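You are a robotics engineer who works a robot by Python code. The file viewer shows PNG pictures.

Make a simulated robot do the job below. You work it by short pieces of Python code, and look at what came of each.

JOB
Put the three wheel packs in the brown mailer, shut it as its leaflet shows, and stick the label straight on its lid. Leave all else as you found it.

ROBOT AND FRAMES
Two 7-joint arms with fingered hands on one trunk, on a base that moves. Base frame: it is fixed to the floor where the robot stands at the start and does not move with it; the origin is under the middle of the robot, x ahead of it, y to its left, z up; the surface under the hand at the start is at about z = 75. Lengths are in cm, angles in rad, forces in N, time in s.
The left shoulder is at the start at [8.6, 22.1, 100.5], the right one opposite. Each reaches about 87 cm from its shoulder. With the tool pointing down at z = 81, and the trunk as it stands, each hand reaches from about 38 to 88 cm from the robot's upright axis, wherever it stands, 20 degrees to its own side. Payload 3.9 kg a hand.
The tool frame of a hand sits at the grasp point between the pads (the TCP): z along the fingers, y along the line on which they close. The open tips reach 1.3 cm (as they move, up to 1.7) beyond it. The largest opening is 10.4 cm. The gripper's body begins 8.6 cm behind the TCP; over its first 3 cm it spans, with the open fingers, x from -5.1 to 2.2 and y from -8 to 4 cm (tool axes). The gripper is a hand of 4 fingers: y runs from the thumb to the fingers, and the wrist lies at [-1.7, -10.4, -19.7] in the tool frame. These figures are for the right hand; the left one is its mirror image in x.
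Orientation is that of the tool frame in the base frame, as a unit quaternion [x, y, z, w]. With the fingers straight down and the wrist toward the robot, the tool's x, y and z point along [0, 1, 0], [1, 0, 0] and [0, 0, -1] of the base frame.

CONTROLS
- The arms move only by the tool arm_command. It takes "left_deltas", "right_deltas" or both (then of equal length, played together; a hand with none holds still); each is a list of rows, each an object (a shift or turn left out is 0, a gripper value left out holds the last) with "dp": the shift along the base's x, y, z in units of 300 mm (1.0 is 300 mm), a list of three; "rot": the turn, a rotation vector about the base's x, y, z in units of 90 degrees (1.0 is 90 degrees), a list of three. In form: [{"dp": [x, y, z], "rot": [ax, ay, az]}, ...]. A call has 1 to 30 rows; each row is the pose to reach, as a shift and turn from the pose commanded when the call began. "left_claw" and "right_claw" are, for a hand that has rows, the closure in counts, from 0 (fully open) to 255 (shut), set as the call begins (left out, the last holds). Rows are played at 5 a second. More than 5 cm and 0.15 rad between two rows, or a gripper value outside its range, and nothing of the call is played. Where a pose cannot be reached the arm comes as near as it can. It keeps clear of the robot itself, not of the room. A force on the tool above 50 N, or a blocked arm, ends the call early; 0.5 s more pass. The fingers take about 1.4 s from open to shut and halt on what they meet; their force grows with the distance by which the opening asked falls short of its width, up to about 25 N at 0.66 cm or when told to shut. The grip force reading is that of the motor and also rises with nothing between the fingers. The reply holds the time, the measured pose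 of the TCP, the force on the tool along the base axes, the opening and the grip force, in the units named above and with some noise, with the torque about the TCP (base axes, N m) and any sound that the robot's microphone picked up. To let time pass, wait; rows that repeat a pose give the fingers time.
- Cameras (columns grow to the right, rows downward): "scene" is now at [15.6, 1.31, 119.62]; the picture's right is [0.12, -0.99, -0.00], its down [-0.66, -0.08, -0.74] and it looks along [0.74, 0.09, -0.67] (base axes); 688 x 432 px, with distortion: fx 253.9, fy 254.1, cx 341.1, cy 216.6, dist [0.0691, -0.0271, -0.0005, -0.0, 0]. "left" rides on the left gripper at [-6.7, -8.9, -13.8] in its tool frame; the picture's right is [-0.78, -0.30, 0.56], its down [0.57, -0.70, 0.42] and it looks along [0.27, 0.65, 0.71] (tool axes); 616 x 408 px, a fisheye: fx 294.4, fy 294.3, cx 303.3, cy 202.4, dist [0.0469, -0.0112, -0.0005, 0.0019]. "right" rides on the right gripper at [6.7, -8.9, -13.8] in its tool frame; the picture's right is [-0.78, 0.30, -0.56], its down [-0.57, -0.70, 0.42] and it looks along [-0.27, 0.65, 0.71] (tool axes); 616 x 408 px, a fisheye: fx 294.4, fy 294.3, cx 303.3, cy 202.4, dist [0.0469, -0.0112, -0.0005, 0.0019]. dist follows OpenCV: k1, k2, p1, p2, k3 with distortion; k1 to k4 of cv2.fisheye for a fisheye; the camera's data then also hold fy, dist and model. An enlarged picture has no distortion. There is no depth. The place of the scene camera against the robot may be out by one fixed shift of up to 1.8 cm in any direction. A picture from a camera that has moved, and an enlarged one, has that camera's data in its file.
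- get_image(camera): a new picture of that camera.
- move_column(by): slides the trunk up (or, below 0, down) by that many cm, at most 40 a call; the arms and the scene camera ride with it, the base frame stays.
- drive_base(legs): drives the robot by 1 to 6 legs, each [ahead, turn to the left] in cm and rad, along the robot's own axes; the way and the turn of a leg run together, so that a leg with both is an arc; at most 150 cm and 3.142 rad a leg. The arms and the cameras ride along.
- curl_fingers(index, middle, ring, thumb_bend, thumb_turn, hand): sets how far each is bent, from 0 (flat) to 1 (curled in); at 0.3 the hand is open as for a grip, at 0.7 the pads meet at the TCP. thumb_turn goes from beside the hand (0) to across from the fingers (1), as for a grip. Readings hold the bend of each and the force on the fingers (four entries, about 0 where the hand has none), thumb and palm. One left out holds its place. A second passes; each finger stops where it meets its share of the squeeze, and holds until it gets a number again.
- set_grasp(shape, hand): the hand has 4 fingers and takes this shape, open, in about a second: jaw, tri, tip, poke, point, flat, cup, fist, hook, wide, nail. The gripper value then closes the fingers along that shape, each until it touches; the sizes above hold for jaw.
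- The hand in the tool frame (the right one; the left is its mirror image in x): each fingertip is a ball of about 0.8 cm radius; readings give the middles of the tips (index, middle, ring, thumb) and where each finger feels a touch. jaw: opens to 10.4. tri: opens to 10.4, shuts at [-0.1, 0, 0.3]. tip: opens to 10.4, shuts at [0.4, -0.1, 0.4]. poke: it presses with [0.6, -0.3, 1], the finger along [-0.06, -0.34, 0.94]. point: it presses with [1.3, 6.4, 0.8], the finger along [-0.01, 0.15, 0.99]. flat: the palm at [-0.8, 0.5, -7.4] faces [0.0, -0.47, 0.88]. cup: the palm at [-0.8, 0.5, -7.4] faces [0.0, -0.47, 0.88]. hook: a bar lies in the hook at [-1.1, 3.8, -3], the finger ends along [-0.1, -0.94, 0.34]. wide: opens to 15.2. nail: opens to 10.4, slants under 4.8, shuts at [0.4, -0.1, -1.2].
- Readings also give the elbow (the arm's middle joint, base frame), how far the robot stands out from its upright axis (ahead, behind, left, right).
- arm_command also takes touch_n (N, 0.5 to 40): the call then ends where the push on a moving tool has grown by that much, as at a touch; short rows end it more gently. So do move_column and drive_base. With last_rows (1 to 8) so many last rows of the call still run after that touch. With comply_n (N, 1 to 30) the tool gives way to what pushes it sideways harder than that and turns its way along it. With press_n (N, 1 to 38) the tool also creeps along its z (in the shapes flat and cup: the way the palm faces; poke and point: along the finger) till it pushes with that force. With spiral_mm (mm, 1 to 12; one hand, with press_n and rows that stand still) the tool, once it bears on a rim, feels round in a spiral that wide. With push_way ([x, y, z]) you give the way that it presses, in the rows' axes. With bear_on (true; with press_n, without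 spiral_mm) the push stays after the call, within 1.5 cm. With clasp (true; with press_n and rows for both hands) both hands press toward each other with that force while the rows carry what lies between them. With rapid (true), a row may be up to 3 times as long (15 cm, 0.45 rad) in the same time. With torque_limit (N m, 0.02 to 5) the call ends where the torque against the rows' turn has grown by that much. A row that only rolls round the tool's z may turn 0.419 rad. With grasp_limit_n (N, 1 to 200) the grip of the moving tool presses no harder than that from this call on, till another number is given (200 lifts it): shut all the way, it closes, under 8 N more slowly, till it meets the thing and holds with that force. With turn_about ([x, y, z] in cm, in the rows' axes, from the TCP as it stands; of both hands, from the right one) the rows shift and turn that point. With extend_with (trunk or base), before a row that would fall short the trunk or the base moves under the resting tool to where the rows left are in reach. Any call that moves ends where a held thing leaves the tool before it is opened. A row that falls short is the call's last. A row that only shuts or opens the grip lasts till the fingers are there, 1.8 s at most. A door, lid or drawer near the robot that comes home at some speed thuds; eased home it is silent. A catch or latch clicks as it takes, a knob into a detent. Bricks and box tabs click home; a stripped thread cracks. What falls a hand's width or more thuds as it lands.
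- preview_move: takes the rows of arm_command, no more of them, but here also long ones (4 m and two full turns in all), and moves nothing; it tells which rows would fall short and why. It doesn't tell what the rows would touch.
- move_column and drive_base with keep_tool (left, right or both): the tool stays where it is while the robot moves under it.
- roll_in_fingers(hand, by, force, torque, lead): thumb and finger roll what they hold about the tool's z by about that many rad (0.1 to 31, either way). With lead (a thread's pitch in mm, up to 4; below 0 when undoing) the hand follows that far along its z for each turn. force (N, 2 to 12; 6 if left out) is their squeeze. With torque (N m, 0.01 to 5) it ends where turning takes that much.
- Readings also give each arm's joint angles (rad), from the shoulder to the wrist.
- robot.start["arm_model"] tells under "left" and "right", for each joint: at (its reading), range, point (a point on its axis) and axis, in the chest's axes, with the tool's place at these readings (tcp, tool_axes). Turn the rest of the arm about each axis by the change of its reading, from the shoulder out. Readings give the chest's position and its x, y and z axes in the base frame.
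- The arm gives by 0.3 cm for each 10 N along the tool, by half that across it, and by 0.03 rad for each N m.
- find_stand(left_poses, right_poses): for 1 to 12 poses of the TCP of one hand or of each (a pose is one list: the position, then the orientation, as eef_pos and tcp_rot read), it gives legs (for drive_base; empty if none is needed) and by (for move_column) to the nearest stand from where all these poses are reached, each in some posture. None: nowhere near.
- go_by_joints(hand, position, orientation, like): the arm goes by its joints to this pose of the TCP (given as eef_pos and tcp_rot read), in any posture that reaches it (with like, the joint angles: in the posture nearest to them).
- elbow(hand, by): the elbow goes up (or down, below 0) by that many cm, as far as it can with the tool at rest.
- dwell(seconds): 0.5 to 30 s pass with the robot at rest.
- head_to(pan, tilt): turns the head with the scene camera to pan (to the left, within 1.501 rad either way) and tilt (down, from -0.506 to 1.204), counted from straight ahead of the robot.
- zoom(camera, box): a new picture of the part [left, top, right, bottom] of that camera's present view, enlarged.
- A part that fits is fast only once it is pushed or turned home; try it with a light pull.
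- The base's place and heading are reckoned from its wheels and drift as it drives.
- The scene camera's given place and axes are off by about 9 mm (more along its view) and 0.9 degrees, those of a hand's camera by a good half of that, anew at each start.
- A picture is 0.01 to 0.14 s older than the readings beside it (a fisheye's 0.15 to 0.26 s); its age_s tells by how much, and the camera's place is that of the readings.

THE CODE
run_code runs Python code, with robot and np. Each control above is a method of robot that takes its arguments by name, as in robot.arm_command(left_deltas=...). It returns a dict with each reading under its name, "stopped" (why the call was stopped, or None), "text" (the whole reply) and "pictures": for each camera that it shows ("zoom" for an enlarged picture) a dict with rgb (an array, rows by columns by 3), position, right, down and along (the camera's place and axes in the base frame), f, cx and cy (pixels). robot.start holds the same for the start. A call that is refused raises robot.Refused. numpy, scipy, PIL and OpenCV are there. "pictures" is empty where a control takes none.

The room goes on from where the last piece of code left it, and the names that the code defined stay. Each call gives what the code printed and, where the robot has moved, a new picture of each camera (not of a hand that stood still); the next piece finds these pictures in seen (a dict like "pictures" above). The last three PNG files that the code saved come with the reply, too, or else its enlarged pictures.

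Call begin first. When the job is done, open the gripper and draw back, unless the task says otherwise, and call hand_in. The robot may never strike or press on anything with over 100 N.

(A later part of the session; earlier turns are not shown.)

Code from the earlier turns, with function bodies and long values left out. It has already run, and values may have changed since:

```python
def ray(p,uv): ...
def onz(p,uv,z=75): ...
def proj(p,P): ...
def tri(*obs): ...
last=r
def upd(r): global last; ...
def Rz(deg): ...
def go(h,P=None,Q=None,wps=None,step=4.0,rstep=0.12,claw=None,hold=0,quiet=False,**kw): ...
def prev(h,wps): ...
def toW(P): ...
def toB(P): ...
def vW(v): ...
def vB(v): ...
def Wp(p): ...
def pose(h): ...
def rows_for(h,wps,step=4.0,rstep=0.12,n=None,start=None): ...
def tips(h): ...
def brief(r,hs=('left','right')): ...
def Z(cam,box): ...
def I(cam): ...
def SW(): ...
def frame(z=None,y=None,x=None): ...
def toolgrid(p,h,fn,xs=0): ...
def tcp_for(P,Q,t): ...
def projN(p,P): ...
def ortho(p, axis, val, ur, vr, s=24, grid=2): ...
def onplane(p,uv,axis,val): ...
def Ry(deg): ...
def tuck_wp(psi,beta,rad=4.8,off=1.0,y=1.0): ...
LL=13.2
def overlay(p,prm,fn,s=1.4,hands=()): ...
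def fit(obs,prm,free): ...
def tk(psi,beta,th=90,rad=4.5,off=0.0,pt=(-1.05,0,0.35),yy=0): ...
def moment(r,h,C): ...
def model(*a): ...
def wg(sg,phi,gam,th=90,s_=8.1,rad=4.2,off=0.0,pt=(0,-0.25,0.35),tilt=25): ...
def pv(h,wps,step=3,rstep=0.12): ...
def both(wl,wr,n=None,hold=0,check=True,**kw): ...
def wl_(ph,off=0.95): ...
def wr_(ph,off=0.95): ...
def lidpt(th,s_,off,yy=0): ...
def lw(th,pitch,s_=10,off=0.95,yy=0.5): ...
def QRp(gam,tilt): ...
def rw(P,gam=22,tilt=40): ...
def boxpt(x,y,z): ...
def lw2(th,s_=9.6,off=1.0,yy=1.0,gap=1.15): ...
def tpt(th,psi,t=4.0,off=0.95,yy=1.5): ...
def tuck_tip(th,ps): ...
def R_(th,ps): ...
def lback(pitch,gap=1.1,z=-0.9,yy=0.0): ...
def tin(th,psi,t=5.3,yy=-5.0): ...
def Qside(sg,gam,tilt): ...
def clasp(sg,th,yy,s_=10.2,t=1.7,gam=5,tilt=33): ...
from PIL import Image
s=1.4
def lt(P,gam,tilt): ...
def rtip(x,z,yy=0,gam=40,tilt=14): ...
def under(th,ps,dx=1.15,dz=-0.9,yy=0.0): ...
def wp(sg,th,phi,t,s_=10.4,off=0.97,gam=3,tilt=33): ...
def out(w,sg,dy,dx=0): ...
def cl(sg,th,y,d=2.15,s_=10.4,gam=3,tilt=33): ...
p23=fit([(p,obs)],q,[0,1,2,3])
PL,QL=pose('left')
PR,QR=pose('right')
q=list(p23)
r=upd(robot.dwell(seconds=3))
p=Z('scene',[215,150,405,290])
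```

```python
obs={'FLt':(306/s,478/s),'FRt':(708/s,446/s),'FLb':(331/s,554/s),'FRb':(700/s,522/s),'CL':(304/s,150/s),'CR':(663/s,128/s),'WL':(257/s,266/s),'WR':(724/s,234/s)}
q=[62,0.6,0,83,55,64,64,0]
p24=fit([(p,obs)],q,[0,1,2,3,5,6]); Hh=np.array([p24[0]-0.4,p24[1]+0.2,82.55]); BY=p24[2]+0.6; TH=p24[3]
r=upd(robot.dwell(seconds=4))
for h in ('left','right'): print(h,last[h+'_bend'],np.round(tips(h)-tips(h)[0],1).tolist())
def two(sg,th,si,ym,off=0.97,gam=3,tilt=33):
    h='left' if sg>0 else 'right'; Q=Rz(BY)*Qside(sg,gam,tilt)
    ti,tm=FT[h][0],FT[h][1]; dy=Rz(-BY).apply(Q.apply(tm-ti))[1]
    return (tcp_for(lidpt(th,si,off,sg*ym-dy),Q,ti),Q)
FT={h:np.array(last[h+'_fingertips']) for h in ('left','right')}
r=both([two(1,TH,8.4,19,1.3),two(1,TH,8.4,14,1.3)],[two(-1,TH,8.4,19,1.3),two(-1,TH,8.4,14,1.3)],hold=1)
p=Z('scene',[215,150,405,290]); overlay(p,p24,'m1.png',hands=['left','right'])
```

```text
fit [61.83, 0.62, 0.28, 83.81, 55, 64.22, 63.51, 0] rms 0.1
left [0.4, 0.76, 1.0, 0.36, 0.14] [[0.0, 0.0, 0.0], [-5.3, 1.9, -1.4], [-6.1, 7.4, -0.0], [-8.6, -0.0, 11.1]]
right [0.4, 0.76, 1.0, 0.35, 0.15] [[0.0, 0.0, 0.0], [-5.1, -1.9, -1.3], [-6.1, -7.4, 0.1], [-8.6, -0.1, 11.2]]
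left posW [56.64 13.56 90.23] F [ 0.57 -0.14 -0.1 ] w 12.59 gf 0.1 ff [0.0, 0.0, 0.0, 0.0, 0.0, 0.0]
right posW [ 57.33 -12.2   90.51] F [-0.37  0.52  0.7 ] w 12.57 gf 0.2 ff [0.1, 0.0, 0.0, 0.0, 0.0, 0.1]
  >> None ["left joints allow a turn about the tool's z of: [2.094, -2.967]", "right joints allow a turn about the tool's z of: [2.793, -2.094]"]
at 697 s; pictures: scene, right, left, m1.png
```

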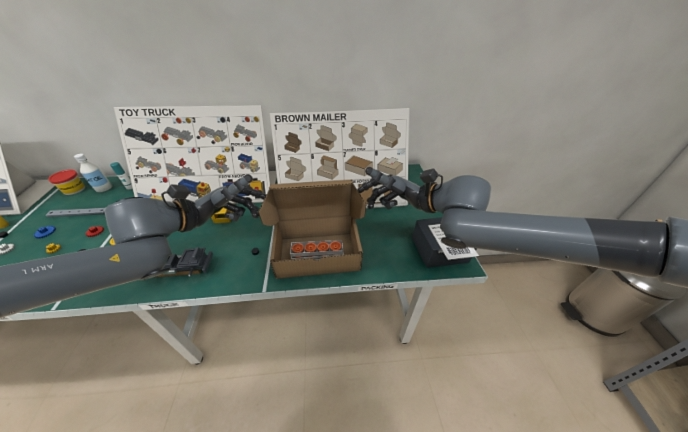

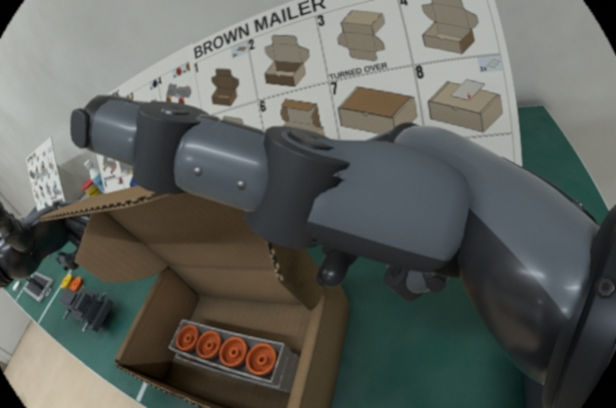

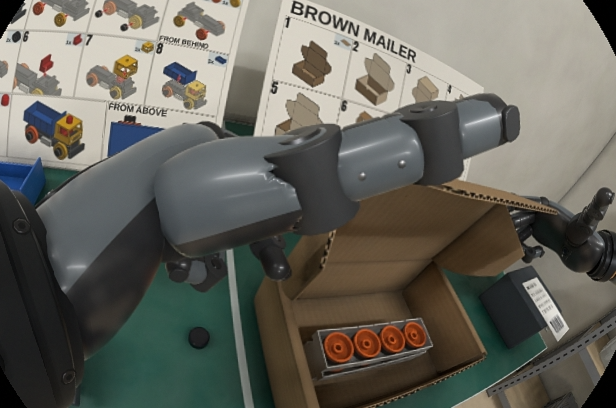

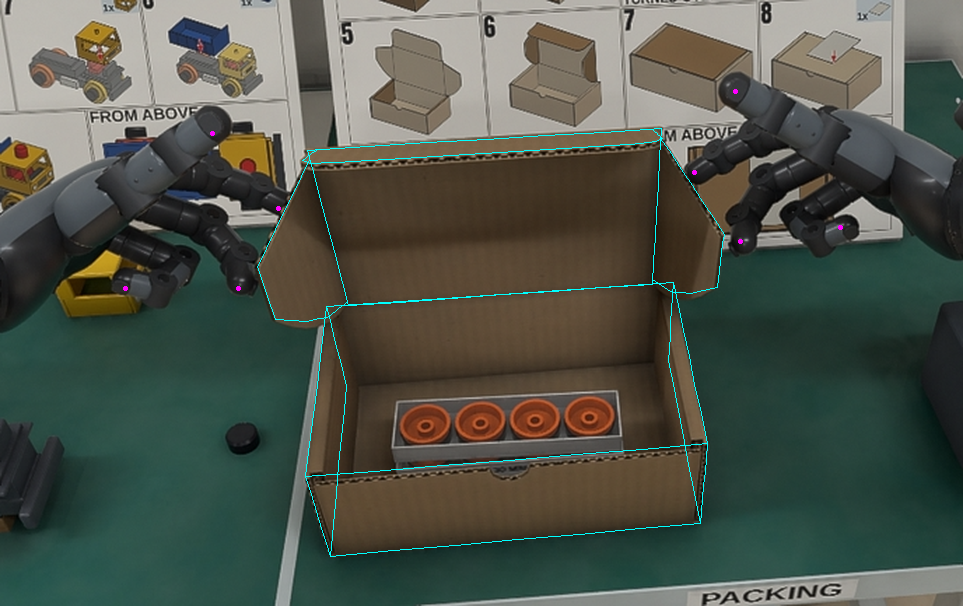

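```python
seq=[(TH,8.4,12.6,1.3),(TH,8.4,11.4,1.3),(TH-1,8.4,10.55,1.3),(76,8.3,10.55,0.97),(69,8.15,10.55,0.97),(62,8.0,10.55,0.97)]
r=both([(*two(1,*a),2) for a in seq],[(*two(-1,*a),2) for a in seq],hold=2)
q=list(p24); q[3]=62; q[5]=q[6]=90
p=Z('scene',[235,165,385,295]); overlay(p,q,'m1.png',hands=['left','right'])
print(np.round(tips('left')[:2]-Hh,2),np.round(tips('right')[:2]-Hh,2))
```

```text
left posW [53.79 10.21 89.34] F [0.13 1.61 0.4 ] w 12.6 gf 0.6 ff [0.1, 0.8, 0.0, 0.0, 0.0, 0.0]
right posW [53.87 -8.45 89.2 ] F [-0.17 -0.47  0.6 ] w 12.56 gf 0.6 ff [0.4, 0.8, 0.0, 0.0, 0.1, 0.0]
  >> None ["left joints allow a turn about the tool's z of: [6.109, -2.967]", "right joints allow a turn about the tool's z of: [2.967, -6.109]"]
[[-2.92  8.78  7.59]
 [-8.2  10.53  6.22]] [[ -2.77  -8.54   7.33]
 [ -7.88 -10.49   6.12]]
at 700 s; pictures: scene, right, left, m1.png
```

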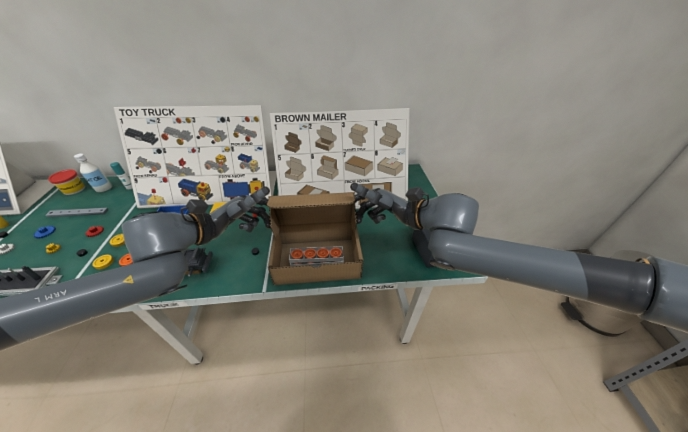

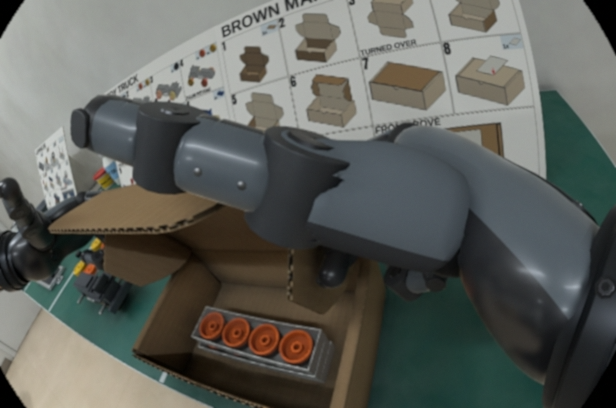

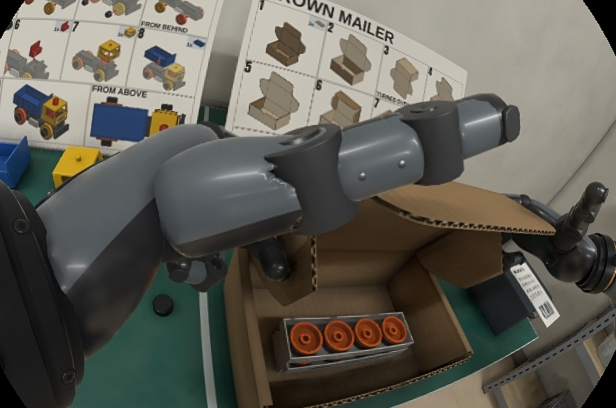

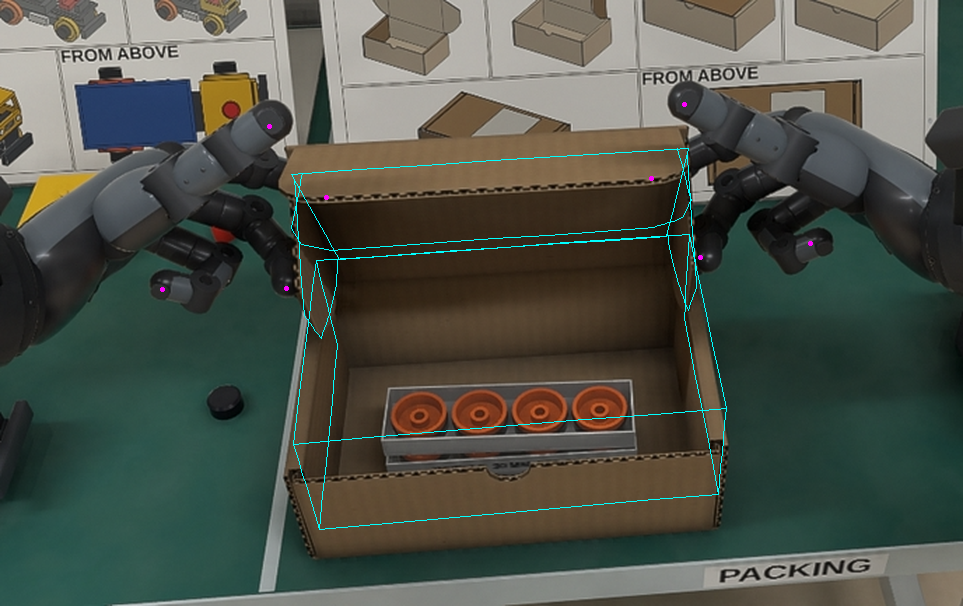

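```python
obs={'FLt':(285/s,480/s),'FRt':(728/s,448/s),'FLb':(313/s,559/s),'FRb':(720/s,526/s),'CL':(287/s,147/s),'CR':(688/s,126/s)}
q=[60,0.6,0,76,55,90,90,0]
p25=fit([(p,obs)],q,[0,1,2,3])
PL,QL=pose('left'); PR,QR=pose('right')
d=np.array([3.2,0.1,0.25])
r=both([(PL+d,QL,8)],[(PR+d,QR,8)],hold=2)
q=list(p25); q[0]+=3.2
p=Z('scene',[235,165,385,295]); overlay(p,q,'m1.png',hands=['left','right'])
```

```text
fit [59.67, 0.63, -0.63, 74.8, 55, 90, 90, 0] rms 0.14
left posW [57.08 10.25 89.44] F [ 0.34  0.94 -0.7 ] w 12.6 gf 0.7 ff [0.0, 1.1, 0.0, 0.0, 0.0, 0.1]
right posW [56.86 -8.39 89.49] F [ 0.67 -1.16  0.9 ] w 12.58 gf 0.4 ff [0.1, 1.0, 0.1, 0.1, 0.0, 0.0]
  >> None ["left joints allow a turn about the tool's z of: [2.094, -2.967]", "right joints allow a turn about the tool's z of: [2.793, -2.094]"]
at 703 s; pictures: scene, right, left, m1.png
```

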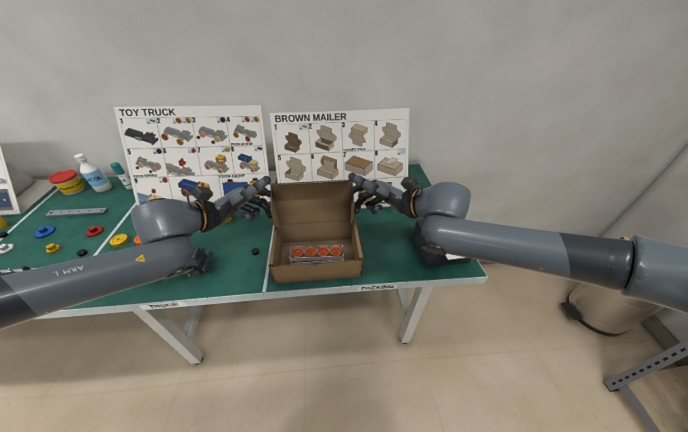

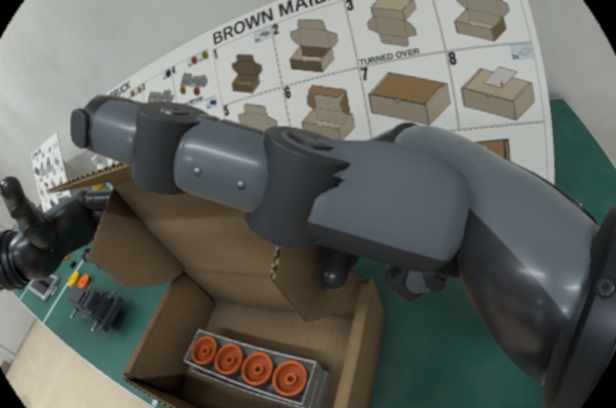

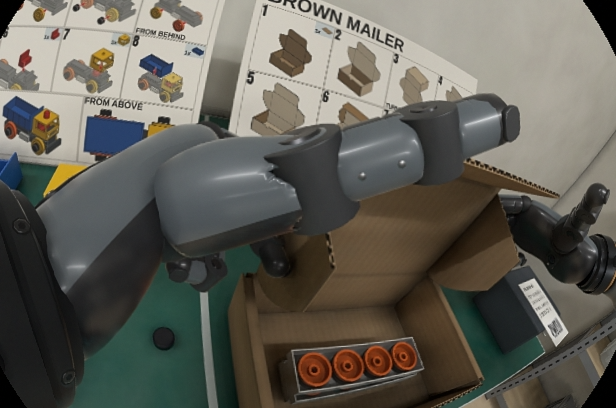

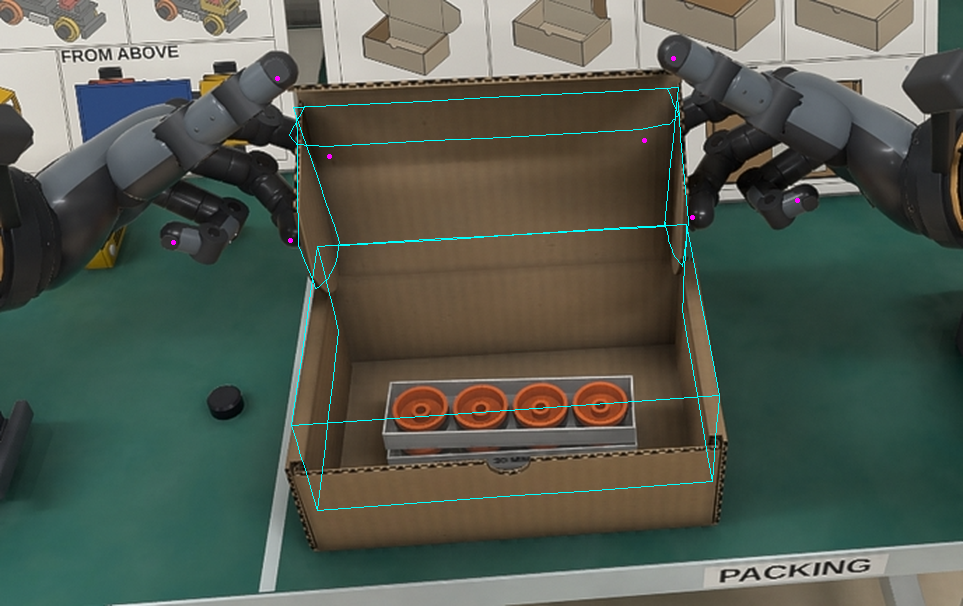

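```python
PL,QL=pose('left'); PR,QR=pose('right')
r=both([(PL+[0,3,0],QL,3),(PL+[-3,10,1],QL,3)],[(PR+[0,-3,0],QR,3),(PR+[-3,-10,1],QR,3)],hold=1,grasp_limit_n=200)
for h in ('left','right'):
    r=upd(robot.curl_fingers(hand=h,index=0.27,thumb_turn=0.55,thumb_bend=0.58))
r=upd(robot.dwell(seconds=2))
for h in ('left','right'): print(h,last[h+'_bend'],last[h+'_fingertips'], np.round(tips(h)-tips(h)[1],1).tolist())
p=Z('scene',[215,150,405,300]); q=[60.1,0.6,-0.6,86,55,65,65,0]; overlay(p,q,'m1.png',hands=['left','right'])
```

```text
left posW [53.95 20.24 90.51] F [-0.72 -1.06  0.5 ] w 12.6 gf 0.1 ff [0.1, 0.0, 0.0, 0.0, 0.1, 0.0]
right posW [ 53.95 -18.25  90.5 ] F [-0.38 -0.12  0.1 ] w 12.58 gf 0.0 ff [0.0, 0.1, 0.0, 0.0, 0.0, 0.0]
  >> None ["left joints allow a turn about the tool's z of: [2.269, -0.524]", "right joints allow a turn about the tool's z of: [0.524, -2.269]"]
left [0.27, 0.76, 1.0, 0.37, 0.55] [[-1.28, 6.32, 0.16], [1.17, -0.31, -0.76], [3.0, -1.03, -6.15], [-5.87, -2.68, -1.03]] [[6.8, -1.6, 1.5], [0.0, 0.0, 0.0], [-1.1, 5.4, 1.4], [-2.1, -3.8, 6.0]]
right [0.28, 0.76, 1.0, 0.37, 0.56] [[1.34, 6.22, 0.2], [-1.11, -0.41, -0.64], [-3.0, -0.98, -6.08], [5.8, -2.59, -1.21]] [[6.7, 1.8, 1.6], [0.0, 0.0, 0.0], [-0.8, -5.6, 1.4], [-2.1, 3.3, 6.1]]
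at 710 s; pictures: scene, right, left, m1.png
```

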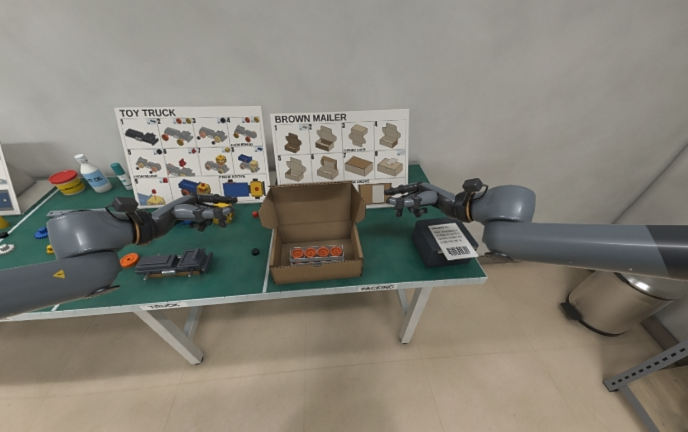

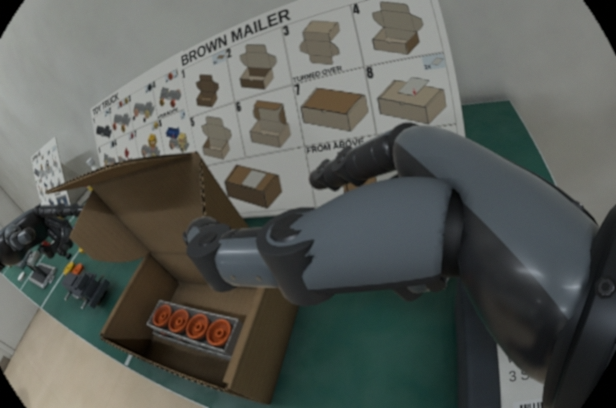

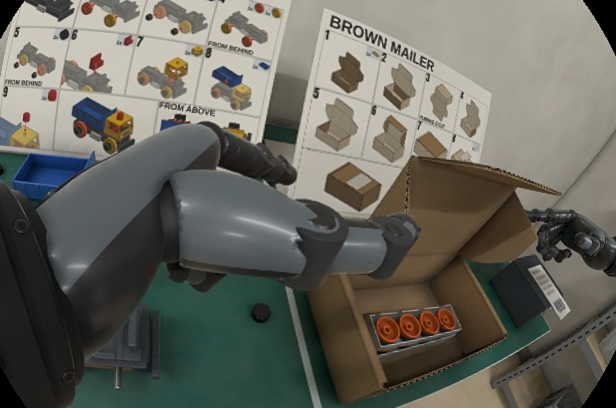

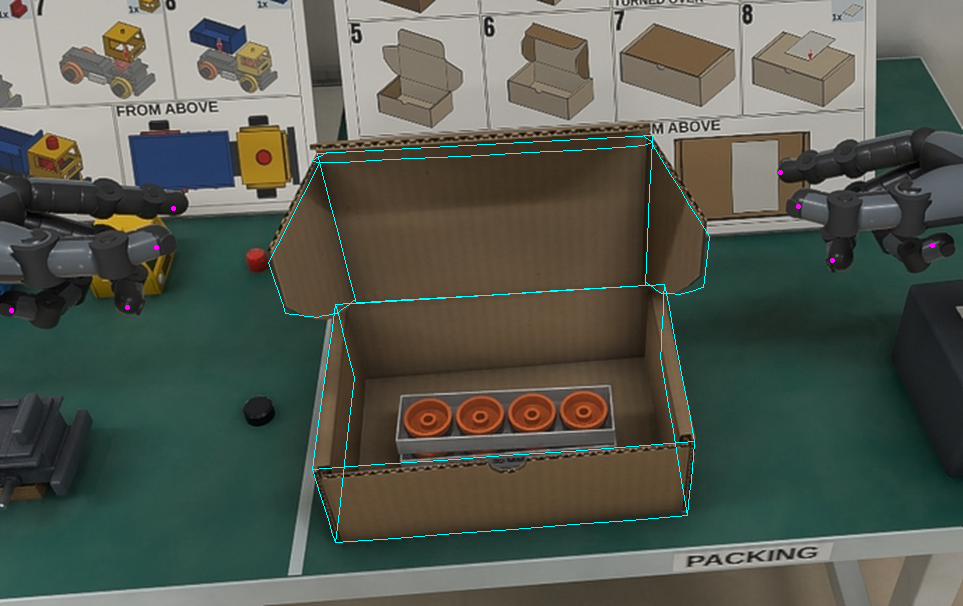

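```python
r=upd(robot.dwell(seconds=2))
for h in ('left','right'): print(h,last[h+'_bend'], np.round(tips(h)-tips(h)[1],1).tolist())
p=Z('scene',[235,165,385,295])
Image.fromarray(p['rgb']).resize((963,int(p['rgb'].shape[0]*1.4)),Image.LANCZOS).save('raw.png')
q=[60.1,0.6,-0.6,88,55,65,65,0]; overlay(p,q,'m1.png')
pl1=I('left'); overlay(pl1,q,'m3.png',hands=['right'])
```

```text
left [0.27, 0.76, 1.0, 0.37, 0.55] [[6.8, -1.6, 1.5], [0.0, 0.0, 0.0], [-1.1, 5.4, 1.4], [-2.1, -3.8, 6.0]]
right [0.28, 0.76, 1.0, 0.37, 0.56] [[6.7, 1.8, 1.6], [0.0, 0.0, 0.0], [-0.8, -5.6, 1.4], [-2.1, 3.3, 6.1]]
at 712 s; pictures: scene, raw.png, m1.png, m3.png
```

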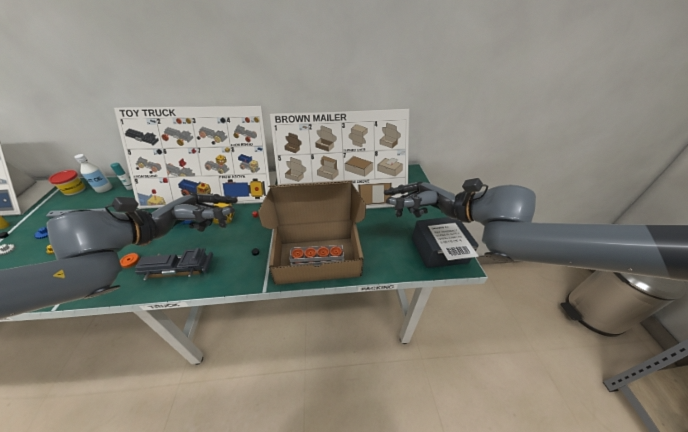

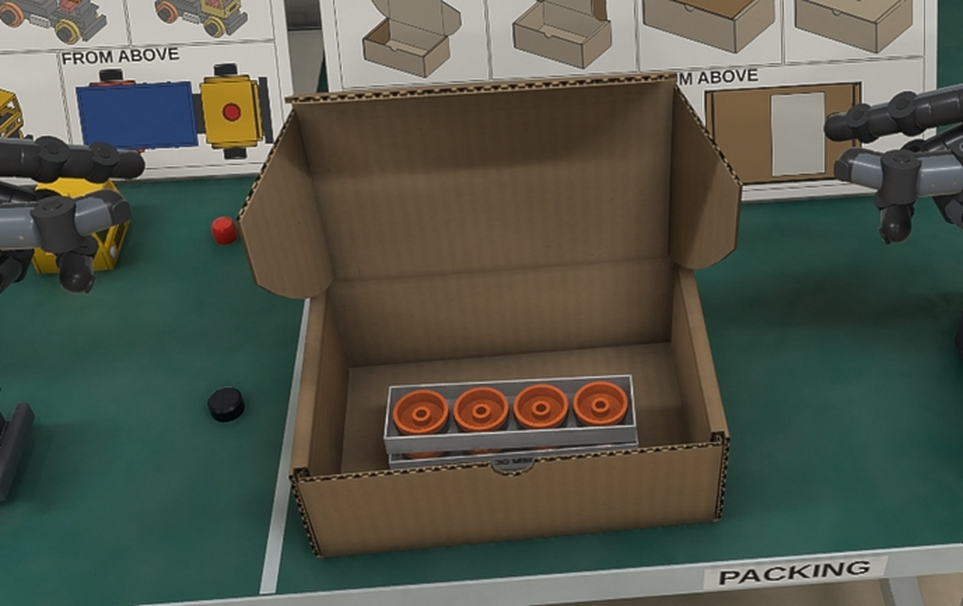

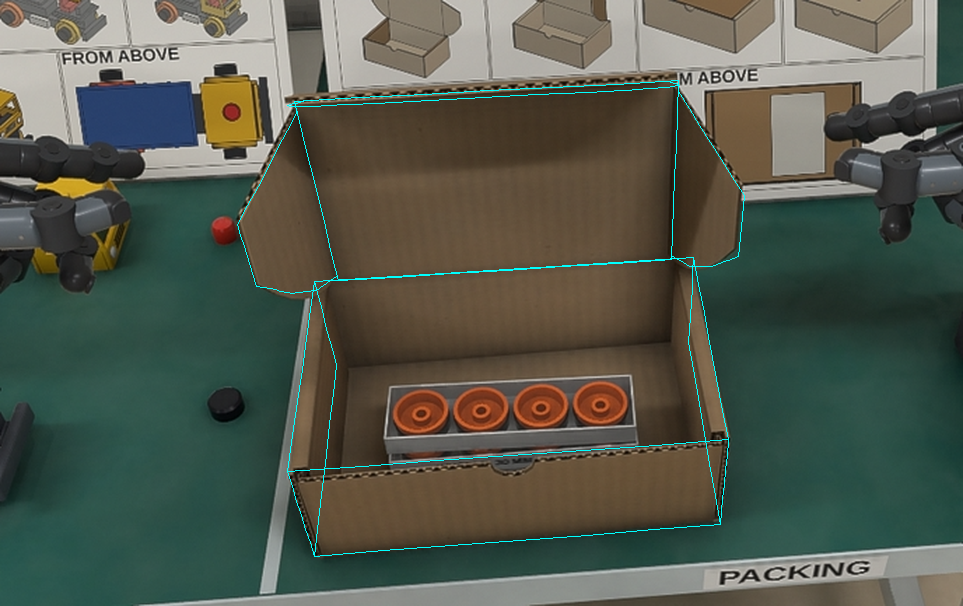

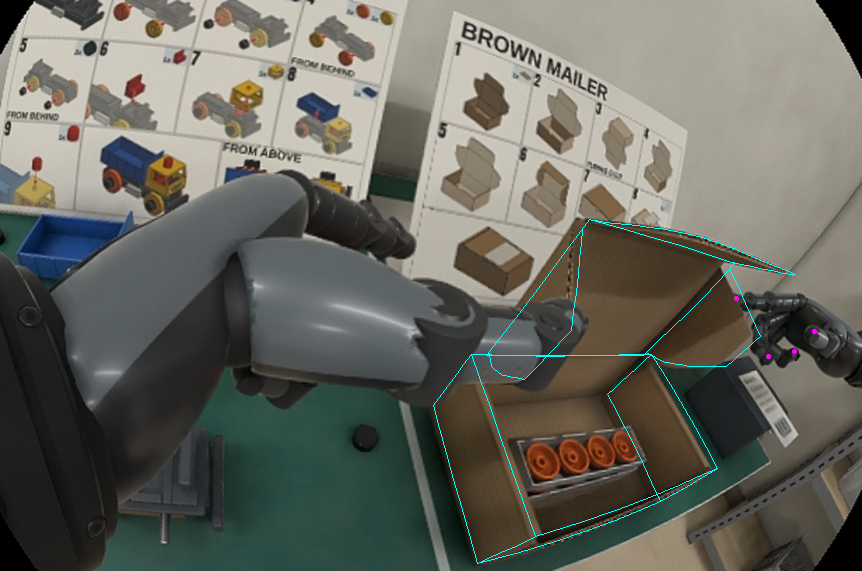

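```python
Hh=np.array([59.7,0.78,82.55]); BY=0.0
FT={h:np.array(last[h+'_fingertips']) for h in ('left','right')}
def m2(sg,th,ps,t,ym,off=0.97,gam=3,tilt=33):
    h='left' if sg>0 else 'right'; Q=Rz(BY)*Qside(sg,gam,tilt)
    tt,tm=FT[h][3],FT[h][1]; dy=Rz(-BY).apply(Q.apply(tm-tt))[1]
    return (tcp_for(tpt(th,ps,t,off,sg*ym-dy),Q,tt),Q)
seq=[(88.5,54,4.6,20,2.0),(88.5,54,4.6,11.8,1.9)]
r=both([m2(1,*a) for a in seq],[m2(-1,*a) for a in seq],hold=1)
seq=[(88.5,54,4.6,11.7,1.0),(82,56,4.8,11.6),(76,58,4.8,11.3),(70,60,4.7,10.8)]
r=both([(*m2(1,*a),3) for a in seq],[(*m2(-1,*a),3) for a in seq],hold=2)
p=Z('scene',[235,165,385,295]); q=[60.1,0.58,-0.6,70,60,87,87,0]; overlay(p,q,'m1.png',hands=['left','right'])
print(np.round(tips('left')[[1,3]]-Hh,2),np.round(tips('right')[[1,3]]-Hh,2))
```

```text
left posW [59.21 11.31 94.43] F [-1.38  0.41 -0.2 ] w 8.73 gf 0.1 ff [0.0, 0.1, 0.0, 0.0, 0.1, 0.0]
right posW [58.95 -9.94 94.38] F [-0.09  0.29 -0.1 ] w 8.5 gf 0.2 ff [0.0, 0.1, 0.0, 0.0, 0.0, 0.0]
  >> None ["left joints allow a turn about the tool's z of: [1.92, -0.524]", "right joints allow a turn about the tool's z of: [2.618, -1.92]"]
left posW [53.43 10.41 91.23] F [0.23 0.28 0.4 ] w 8.63 gf 0.9 ff [0.0, 1.1, 0.0, 0.0, 0.1, 0.0]
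right posW [53.41 -9.02 91.35] F [ 0.79 -1.22  1.1 ] w 8.3 gf 0.8 ff [0.1, 1.2, 0.0, 0.1, 0.1, 0.0]
  >> None ["left joints allow a turn about the tool's z of: [6.109, -2.793]", "right joints allow a turn about the tool's z of: [2.793, -6.109]"]
[[-7.15 10.82  8.2 ]
 [-8.76  7.25 14.14]] [[ -6.86 -11.2    8.31]
 [ -8.62  -7.36  14.22]]
at 717 s; pictures: scene, right, left, m1.png
```

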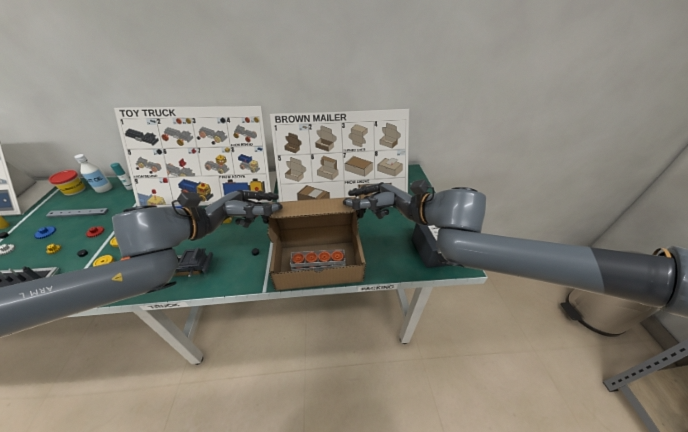

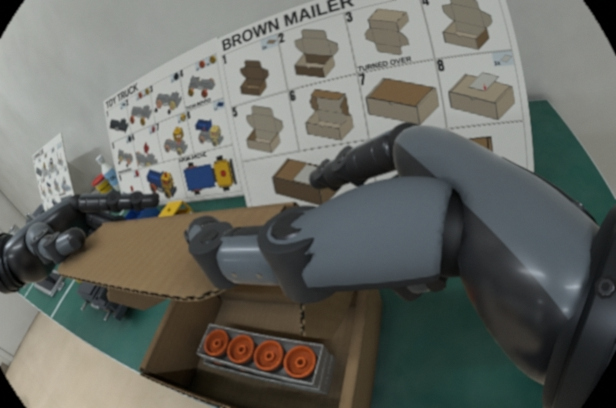

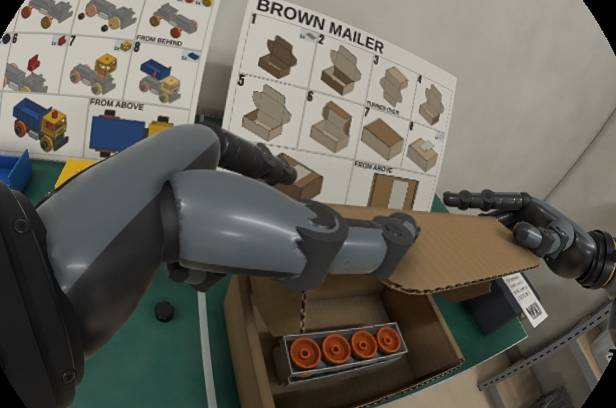

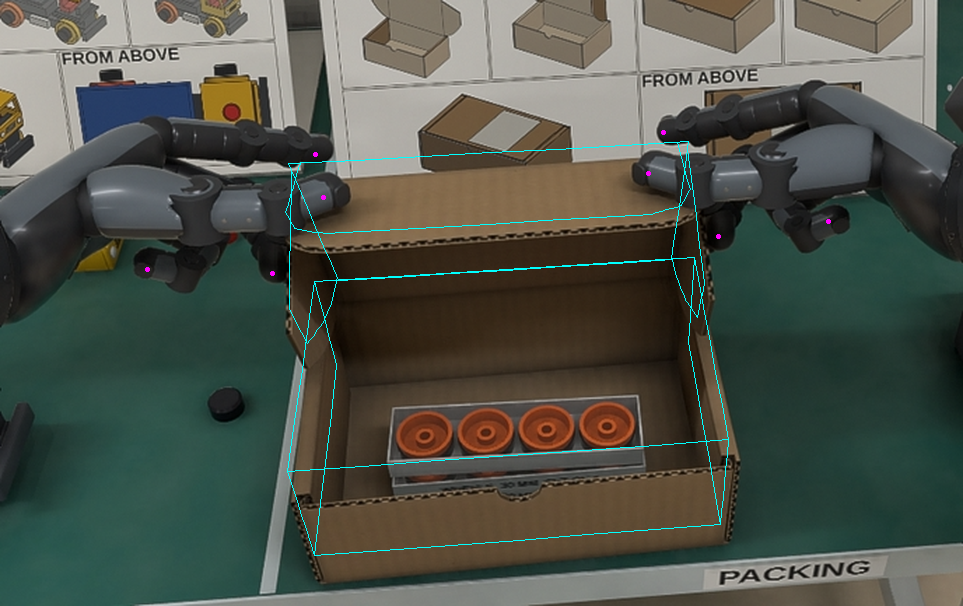

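```python
obs={'FLt':(293/s,509/s),'FRt':(741/s,462/s),'FLb':(319/s,583/s),'FRb':(731/s,540/s),'EL':(332/s,250/s),'ER':(664/s,222/s)}
q=[58.4,0.4,0.5,69,56,87,87,0]
p26=fit([(p,obs)],q,[0,1,2,3]); overlay(p,p26,'m1.png',hands=['left','right'])
pl1=I('left'); overlay(pl1,p26,'m3.png',hands=['right']); pr1=I('right'); overlay(pr1,p26,'m2.png',hands=['left'])
H2=np.array([p26[0]-0.4,p26[1]+0.2,82.55]); B2=p26[2]+0.6
def rel(H2,B2,th,ps):
    t=np.radians(th); a=np.radians(ps-th)
    for h in ('left','right'):
        e=Rz(-B2).apply(tips(h)[1]-H2); f=Rz(-B2).apply(tips(h)[3]-H2)-np.array([-LL*np.cos(t),0,LL*np.sin(t)])
        print(h,'mid s %.2f d %.2f y %.2f'%(-e[0]*np.cos(t)+e[2]*np.sin(t),-e[0]*np.sin(t)-e[2]*np.cos(t),e[1]),'thumb t %.2f off %.2f y %.2f'%(-f[0]*np.cos(a)-f[2]*np.sin(a),-f[0]*np.sin(a)+f[2]*np.cos(a),f[1]))
rel(H2,B2,p26[3],56)
```

```text
fit [58.51, 0.57, 1.29, 70.39, 56, 87, 87, 0] rms 0.18
left mid s 9.47 d 2.15 y 11.00 thumb t 2.85 off 1.03 y 7.49
right mid s 9.72 d 2.52 y -11.01 thumb t 3.19 off 1.03 y -7.11
at 719 s; pictures: m1.png, m3.png, m2.png
```

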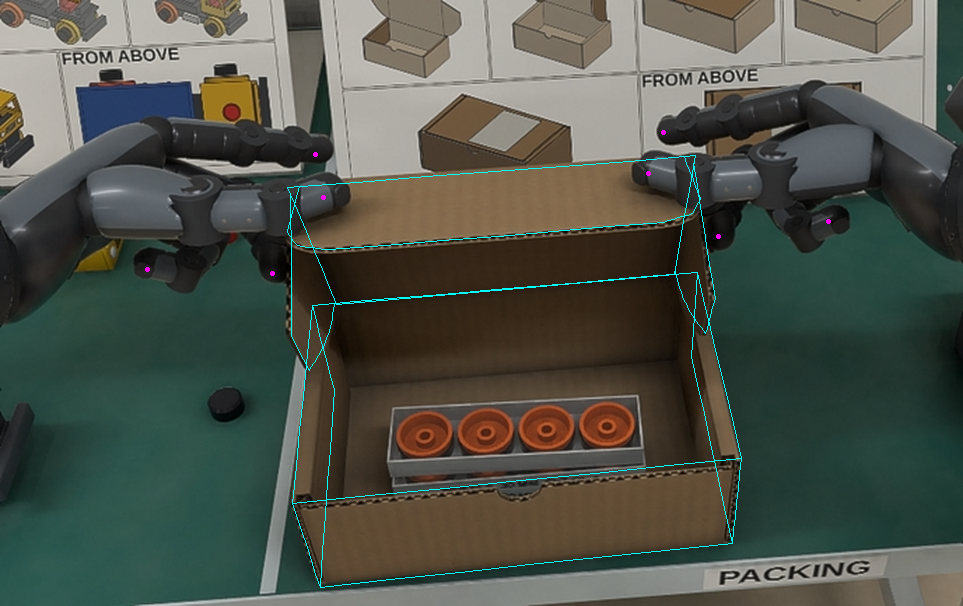

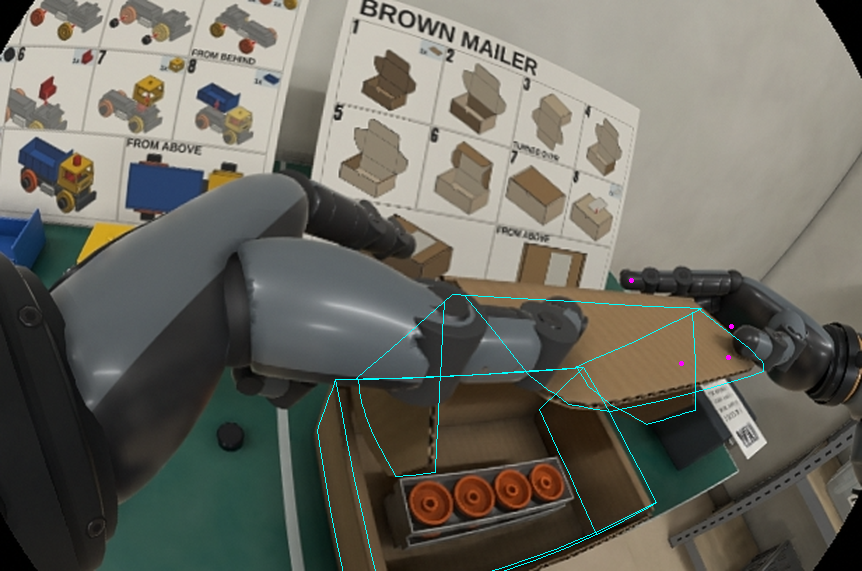

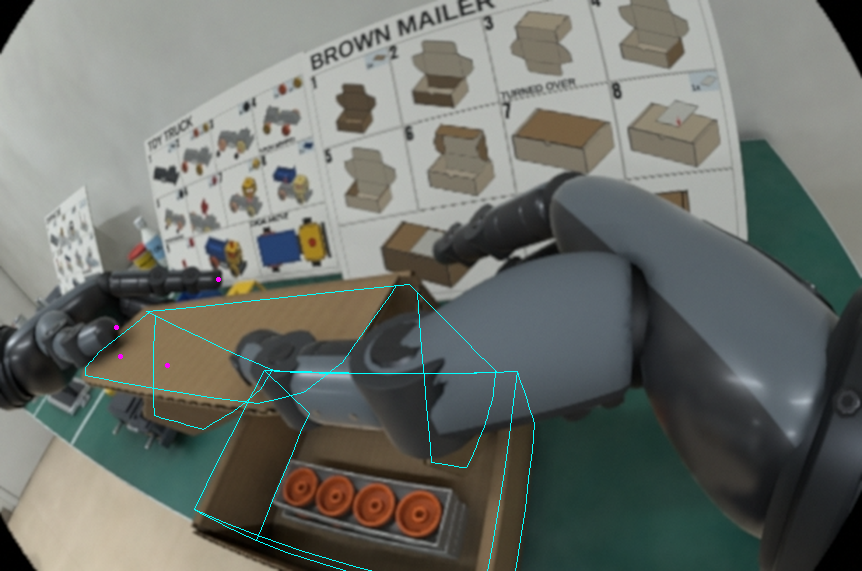

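```python
wl=[];wr=[]
for th,ps,t,ym,hx in [(70.4,56,3.0,10.45,58.1),(65,58,3.0,10.45,58.6),(60,60,3.0,10.45,59.1),(55,62,3.0,10.45,59.6)]:
    Hh=np.array([hx,0.7,82.55]); wl.append((*m2(1,th,ps,t,ym),3)); wr.append((*m2(-1,th,ps,t,ym),3))
r=both(wl,wr,hold=2)
p=Z('scene',[235,175,385,305]); q=[60.0,0.5,0.5,55,62,91,91,0]; overlay(p,q,'m1.png',hands=['left','right'])
```

```text
left posW [53.44 10.43 91.23] F [-0.61  0.96  0.3 ] w 8.48 gf 0.2 ff [0.1, 1.0, 0.0, 0.0, 0.1, 0.0]
right posW [53.41 -9.02 91.35] F [ 0.56 -0.46  0.4 ] w 8.57 gf 0.5 ff [0.0, 0.8, 0.0, 0.0, 0.5, 0.0]
  >> stopped in row 2 (right hand): the held thing left the tool; the commanded pose is now the measured one ["left joints allow a turn about the tool's z of: [6.109, -2.793]", "right joints allow a turn about the tool's z of: [2.793, -6.109]", 'stopped in row 2 (right hand): the held thing left the tool; the commanded pose is now the measured one']
at 720 s; pictures: scene, right, m1.png
```

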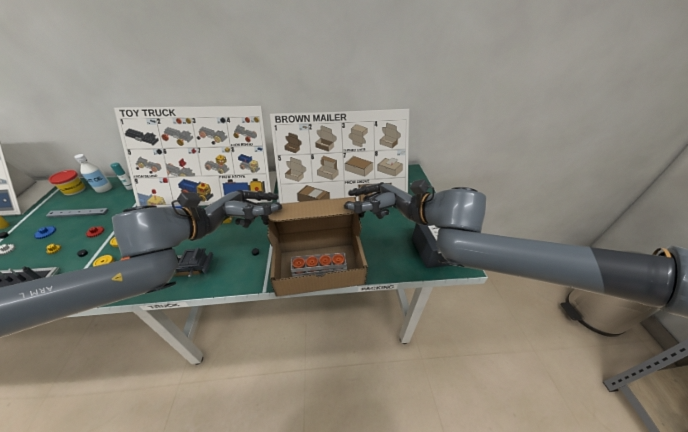

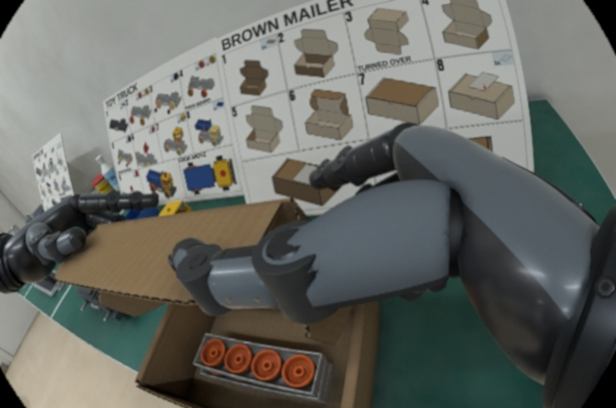

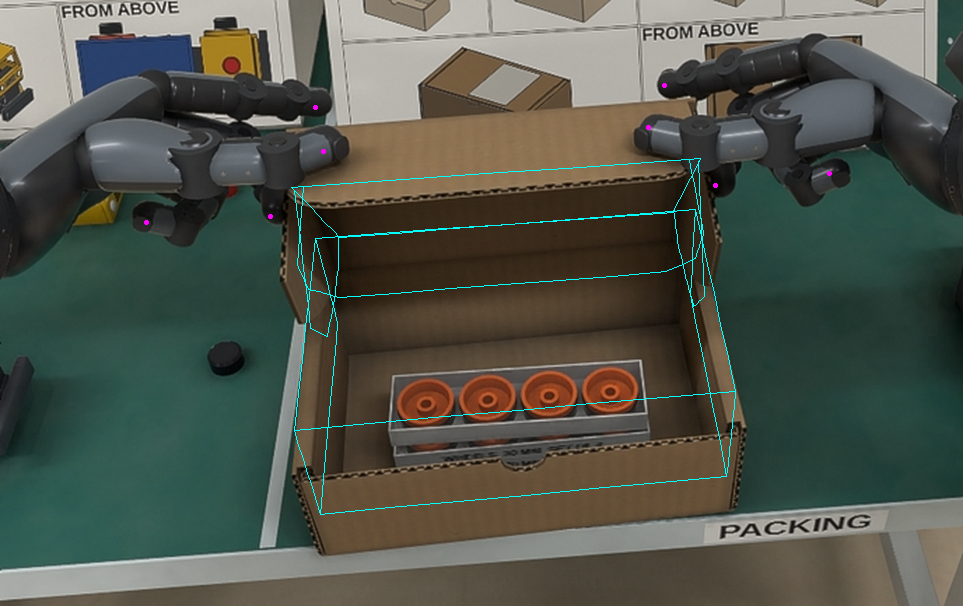

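```python
r=upd(robot.dwell(seconds=0.5))
for h in ('left','right'): print(h,last[h+'_bend'],last[h+'_fingertips'],last[h+'_finger forces'], np.round(tips(h)-tips(h)[1],1).tolist())
obs={'FLt':(297/s,480/s),'FRt':(747/s,430/s),'FLb':(321/s,555/s),'FRb':(738/s,506/s),'EL':(328/s,209/s),'ER':(668/s,176/s),'CR':(697/s,99/s)}
q=[57.8,0.4,1.5,74,56,82,82,0]
p27=fit([(p,obs)],q,[0,1,2,3,4])
p=Z('scene',[235,175,385,305]); overlay(p,p27,'m1.png',hands=['left','right'])
H2=np.array([p27[0]-0.4,p27[1]+0.2,82.55]); B2=p27[2]+0.6; rel(H2,B2,p27[3],p27[4])
```

```text
left [0.27, 0.75, 1.0, 0.37, 0.56] [[-1.28, 6.32, 0.16], [1.06, 0.08, -0.62], [3.0, -1.03, -6.15], [-5.85, -2.59, -1.13]] [0.0, 2.4, 0.0, 0.0, 0.1, 0.0] [[6.3, -1.6, 1.6], [0.0, 0.0, 0.0], [-1.4, 5.6, 1.4], [-2.5, -3.5, 6.1]]
right [0.28, 0.75, 1.0, 0.37, 0.55] [[1.34, 6.22, 0.2], [-1.12, 0.02, -0.82], [-3.0, -0.98, -6.08], [5.94, -3.05, -1.11]] [0.0, 1.6, 0.0, 0.0, 0.4, 0.1] [[6.3, 1.9, 1.5], [0.0, 0.0, 0.0], [-1.3, -5.4, 1.3], [-2.9, 3.8, 6.1]]
fit [57.56, 0.57, 1.97, 75.42, 65.76, 82, 82, 0] rms 0.19
left mid s 8.68 d 1.07 y 10.84 thumb t 2.76 off 0.96 y 7.48
right mid s 9.12 d 2.05 y -10.91 thumb t 3.88 off 0.96 y -6.99
at 722 s; pictures: scene, right, m1.png
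```

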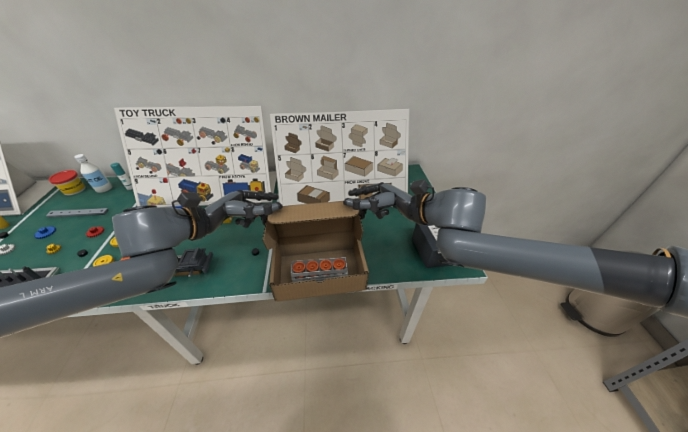

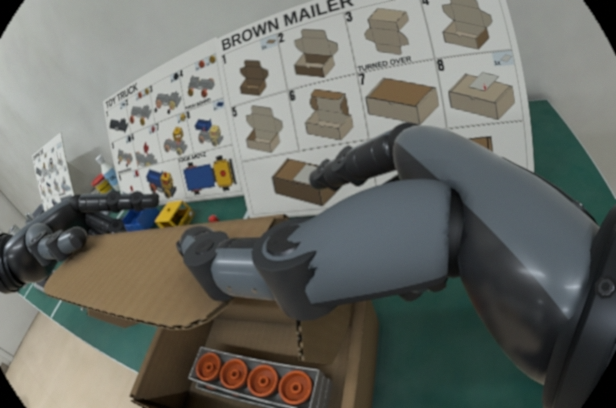

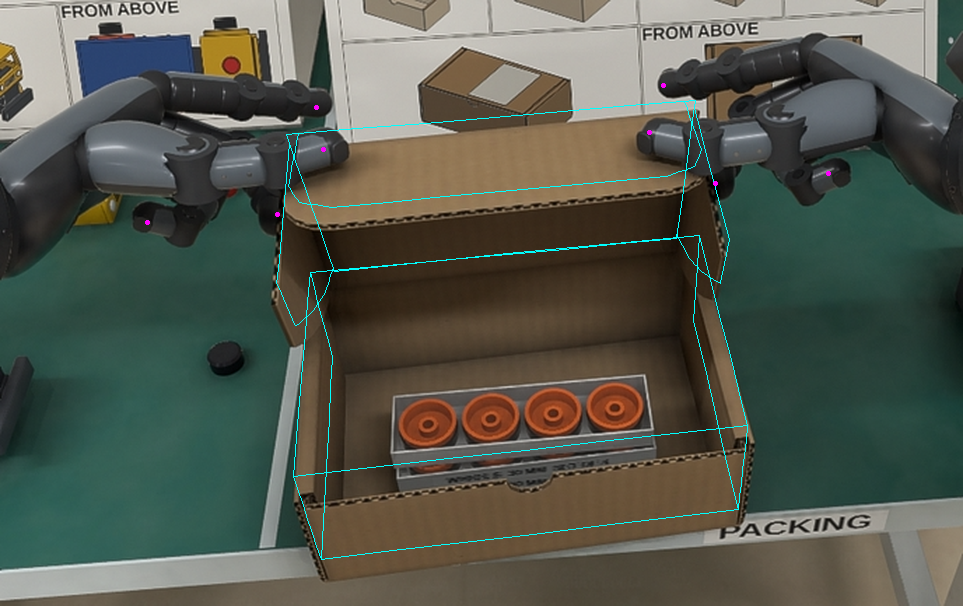

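```python
PL,QL=pose('left'); PR,QR=pose('right')
r=both([(PL+[0,3,1.0],QL,1),(PL+[0,7,2],QL,1),(PL+[-2,11,2],QL,1)],[(PR+[0,-3,1.0],QR,1),(PR+[0,-7,2],QR,1),(PR+[-2,-11,2],QR,1)],hold=2,check=False)
p=Z('scene',[235,175,385,315]); Image.fromarray(p['rgb']).resize((963,int(p['rgb'].shape[0]*1.4)),Image.LANCZOS).save('raw.png')
```

```text
left posW [51.26 21.45 93.11] F [-0.02  0.41  0.  ] w 8.74 gf 0.0 ff [0.1, 0.0, 0.0, 0.0, 0.1, 0.1]
right posW [ 51.54 -20.11  93.22] F [-0.27  0.54  0.7 ] w 9.0 gf 0.1 ff [0.0, 0.0, 0.0, 0.0, 0.0, 0.0]
  >> None ["left joints allow a turn about the tool's z of: [5.76, -0.175]", "right joints allow a turn about the tool's z of: [0.175, -6.109]"]
at 725 s; pictures: scene, right, left, raw.png
```

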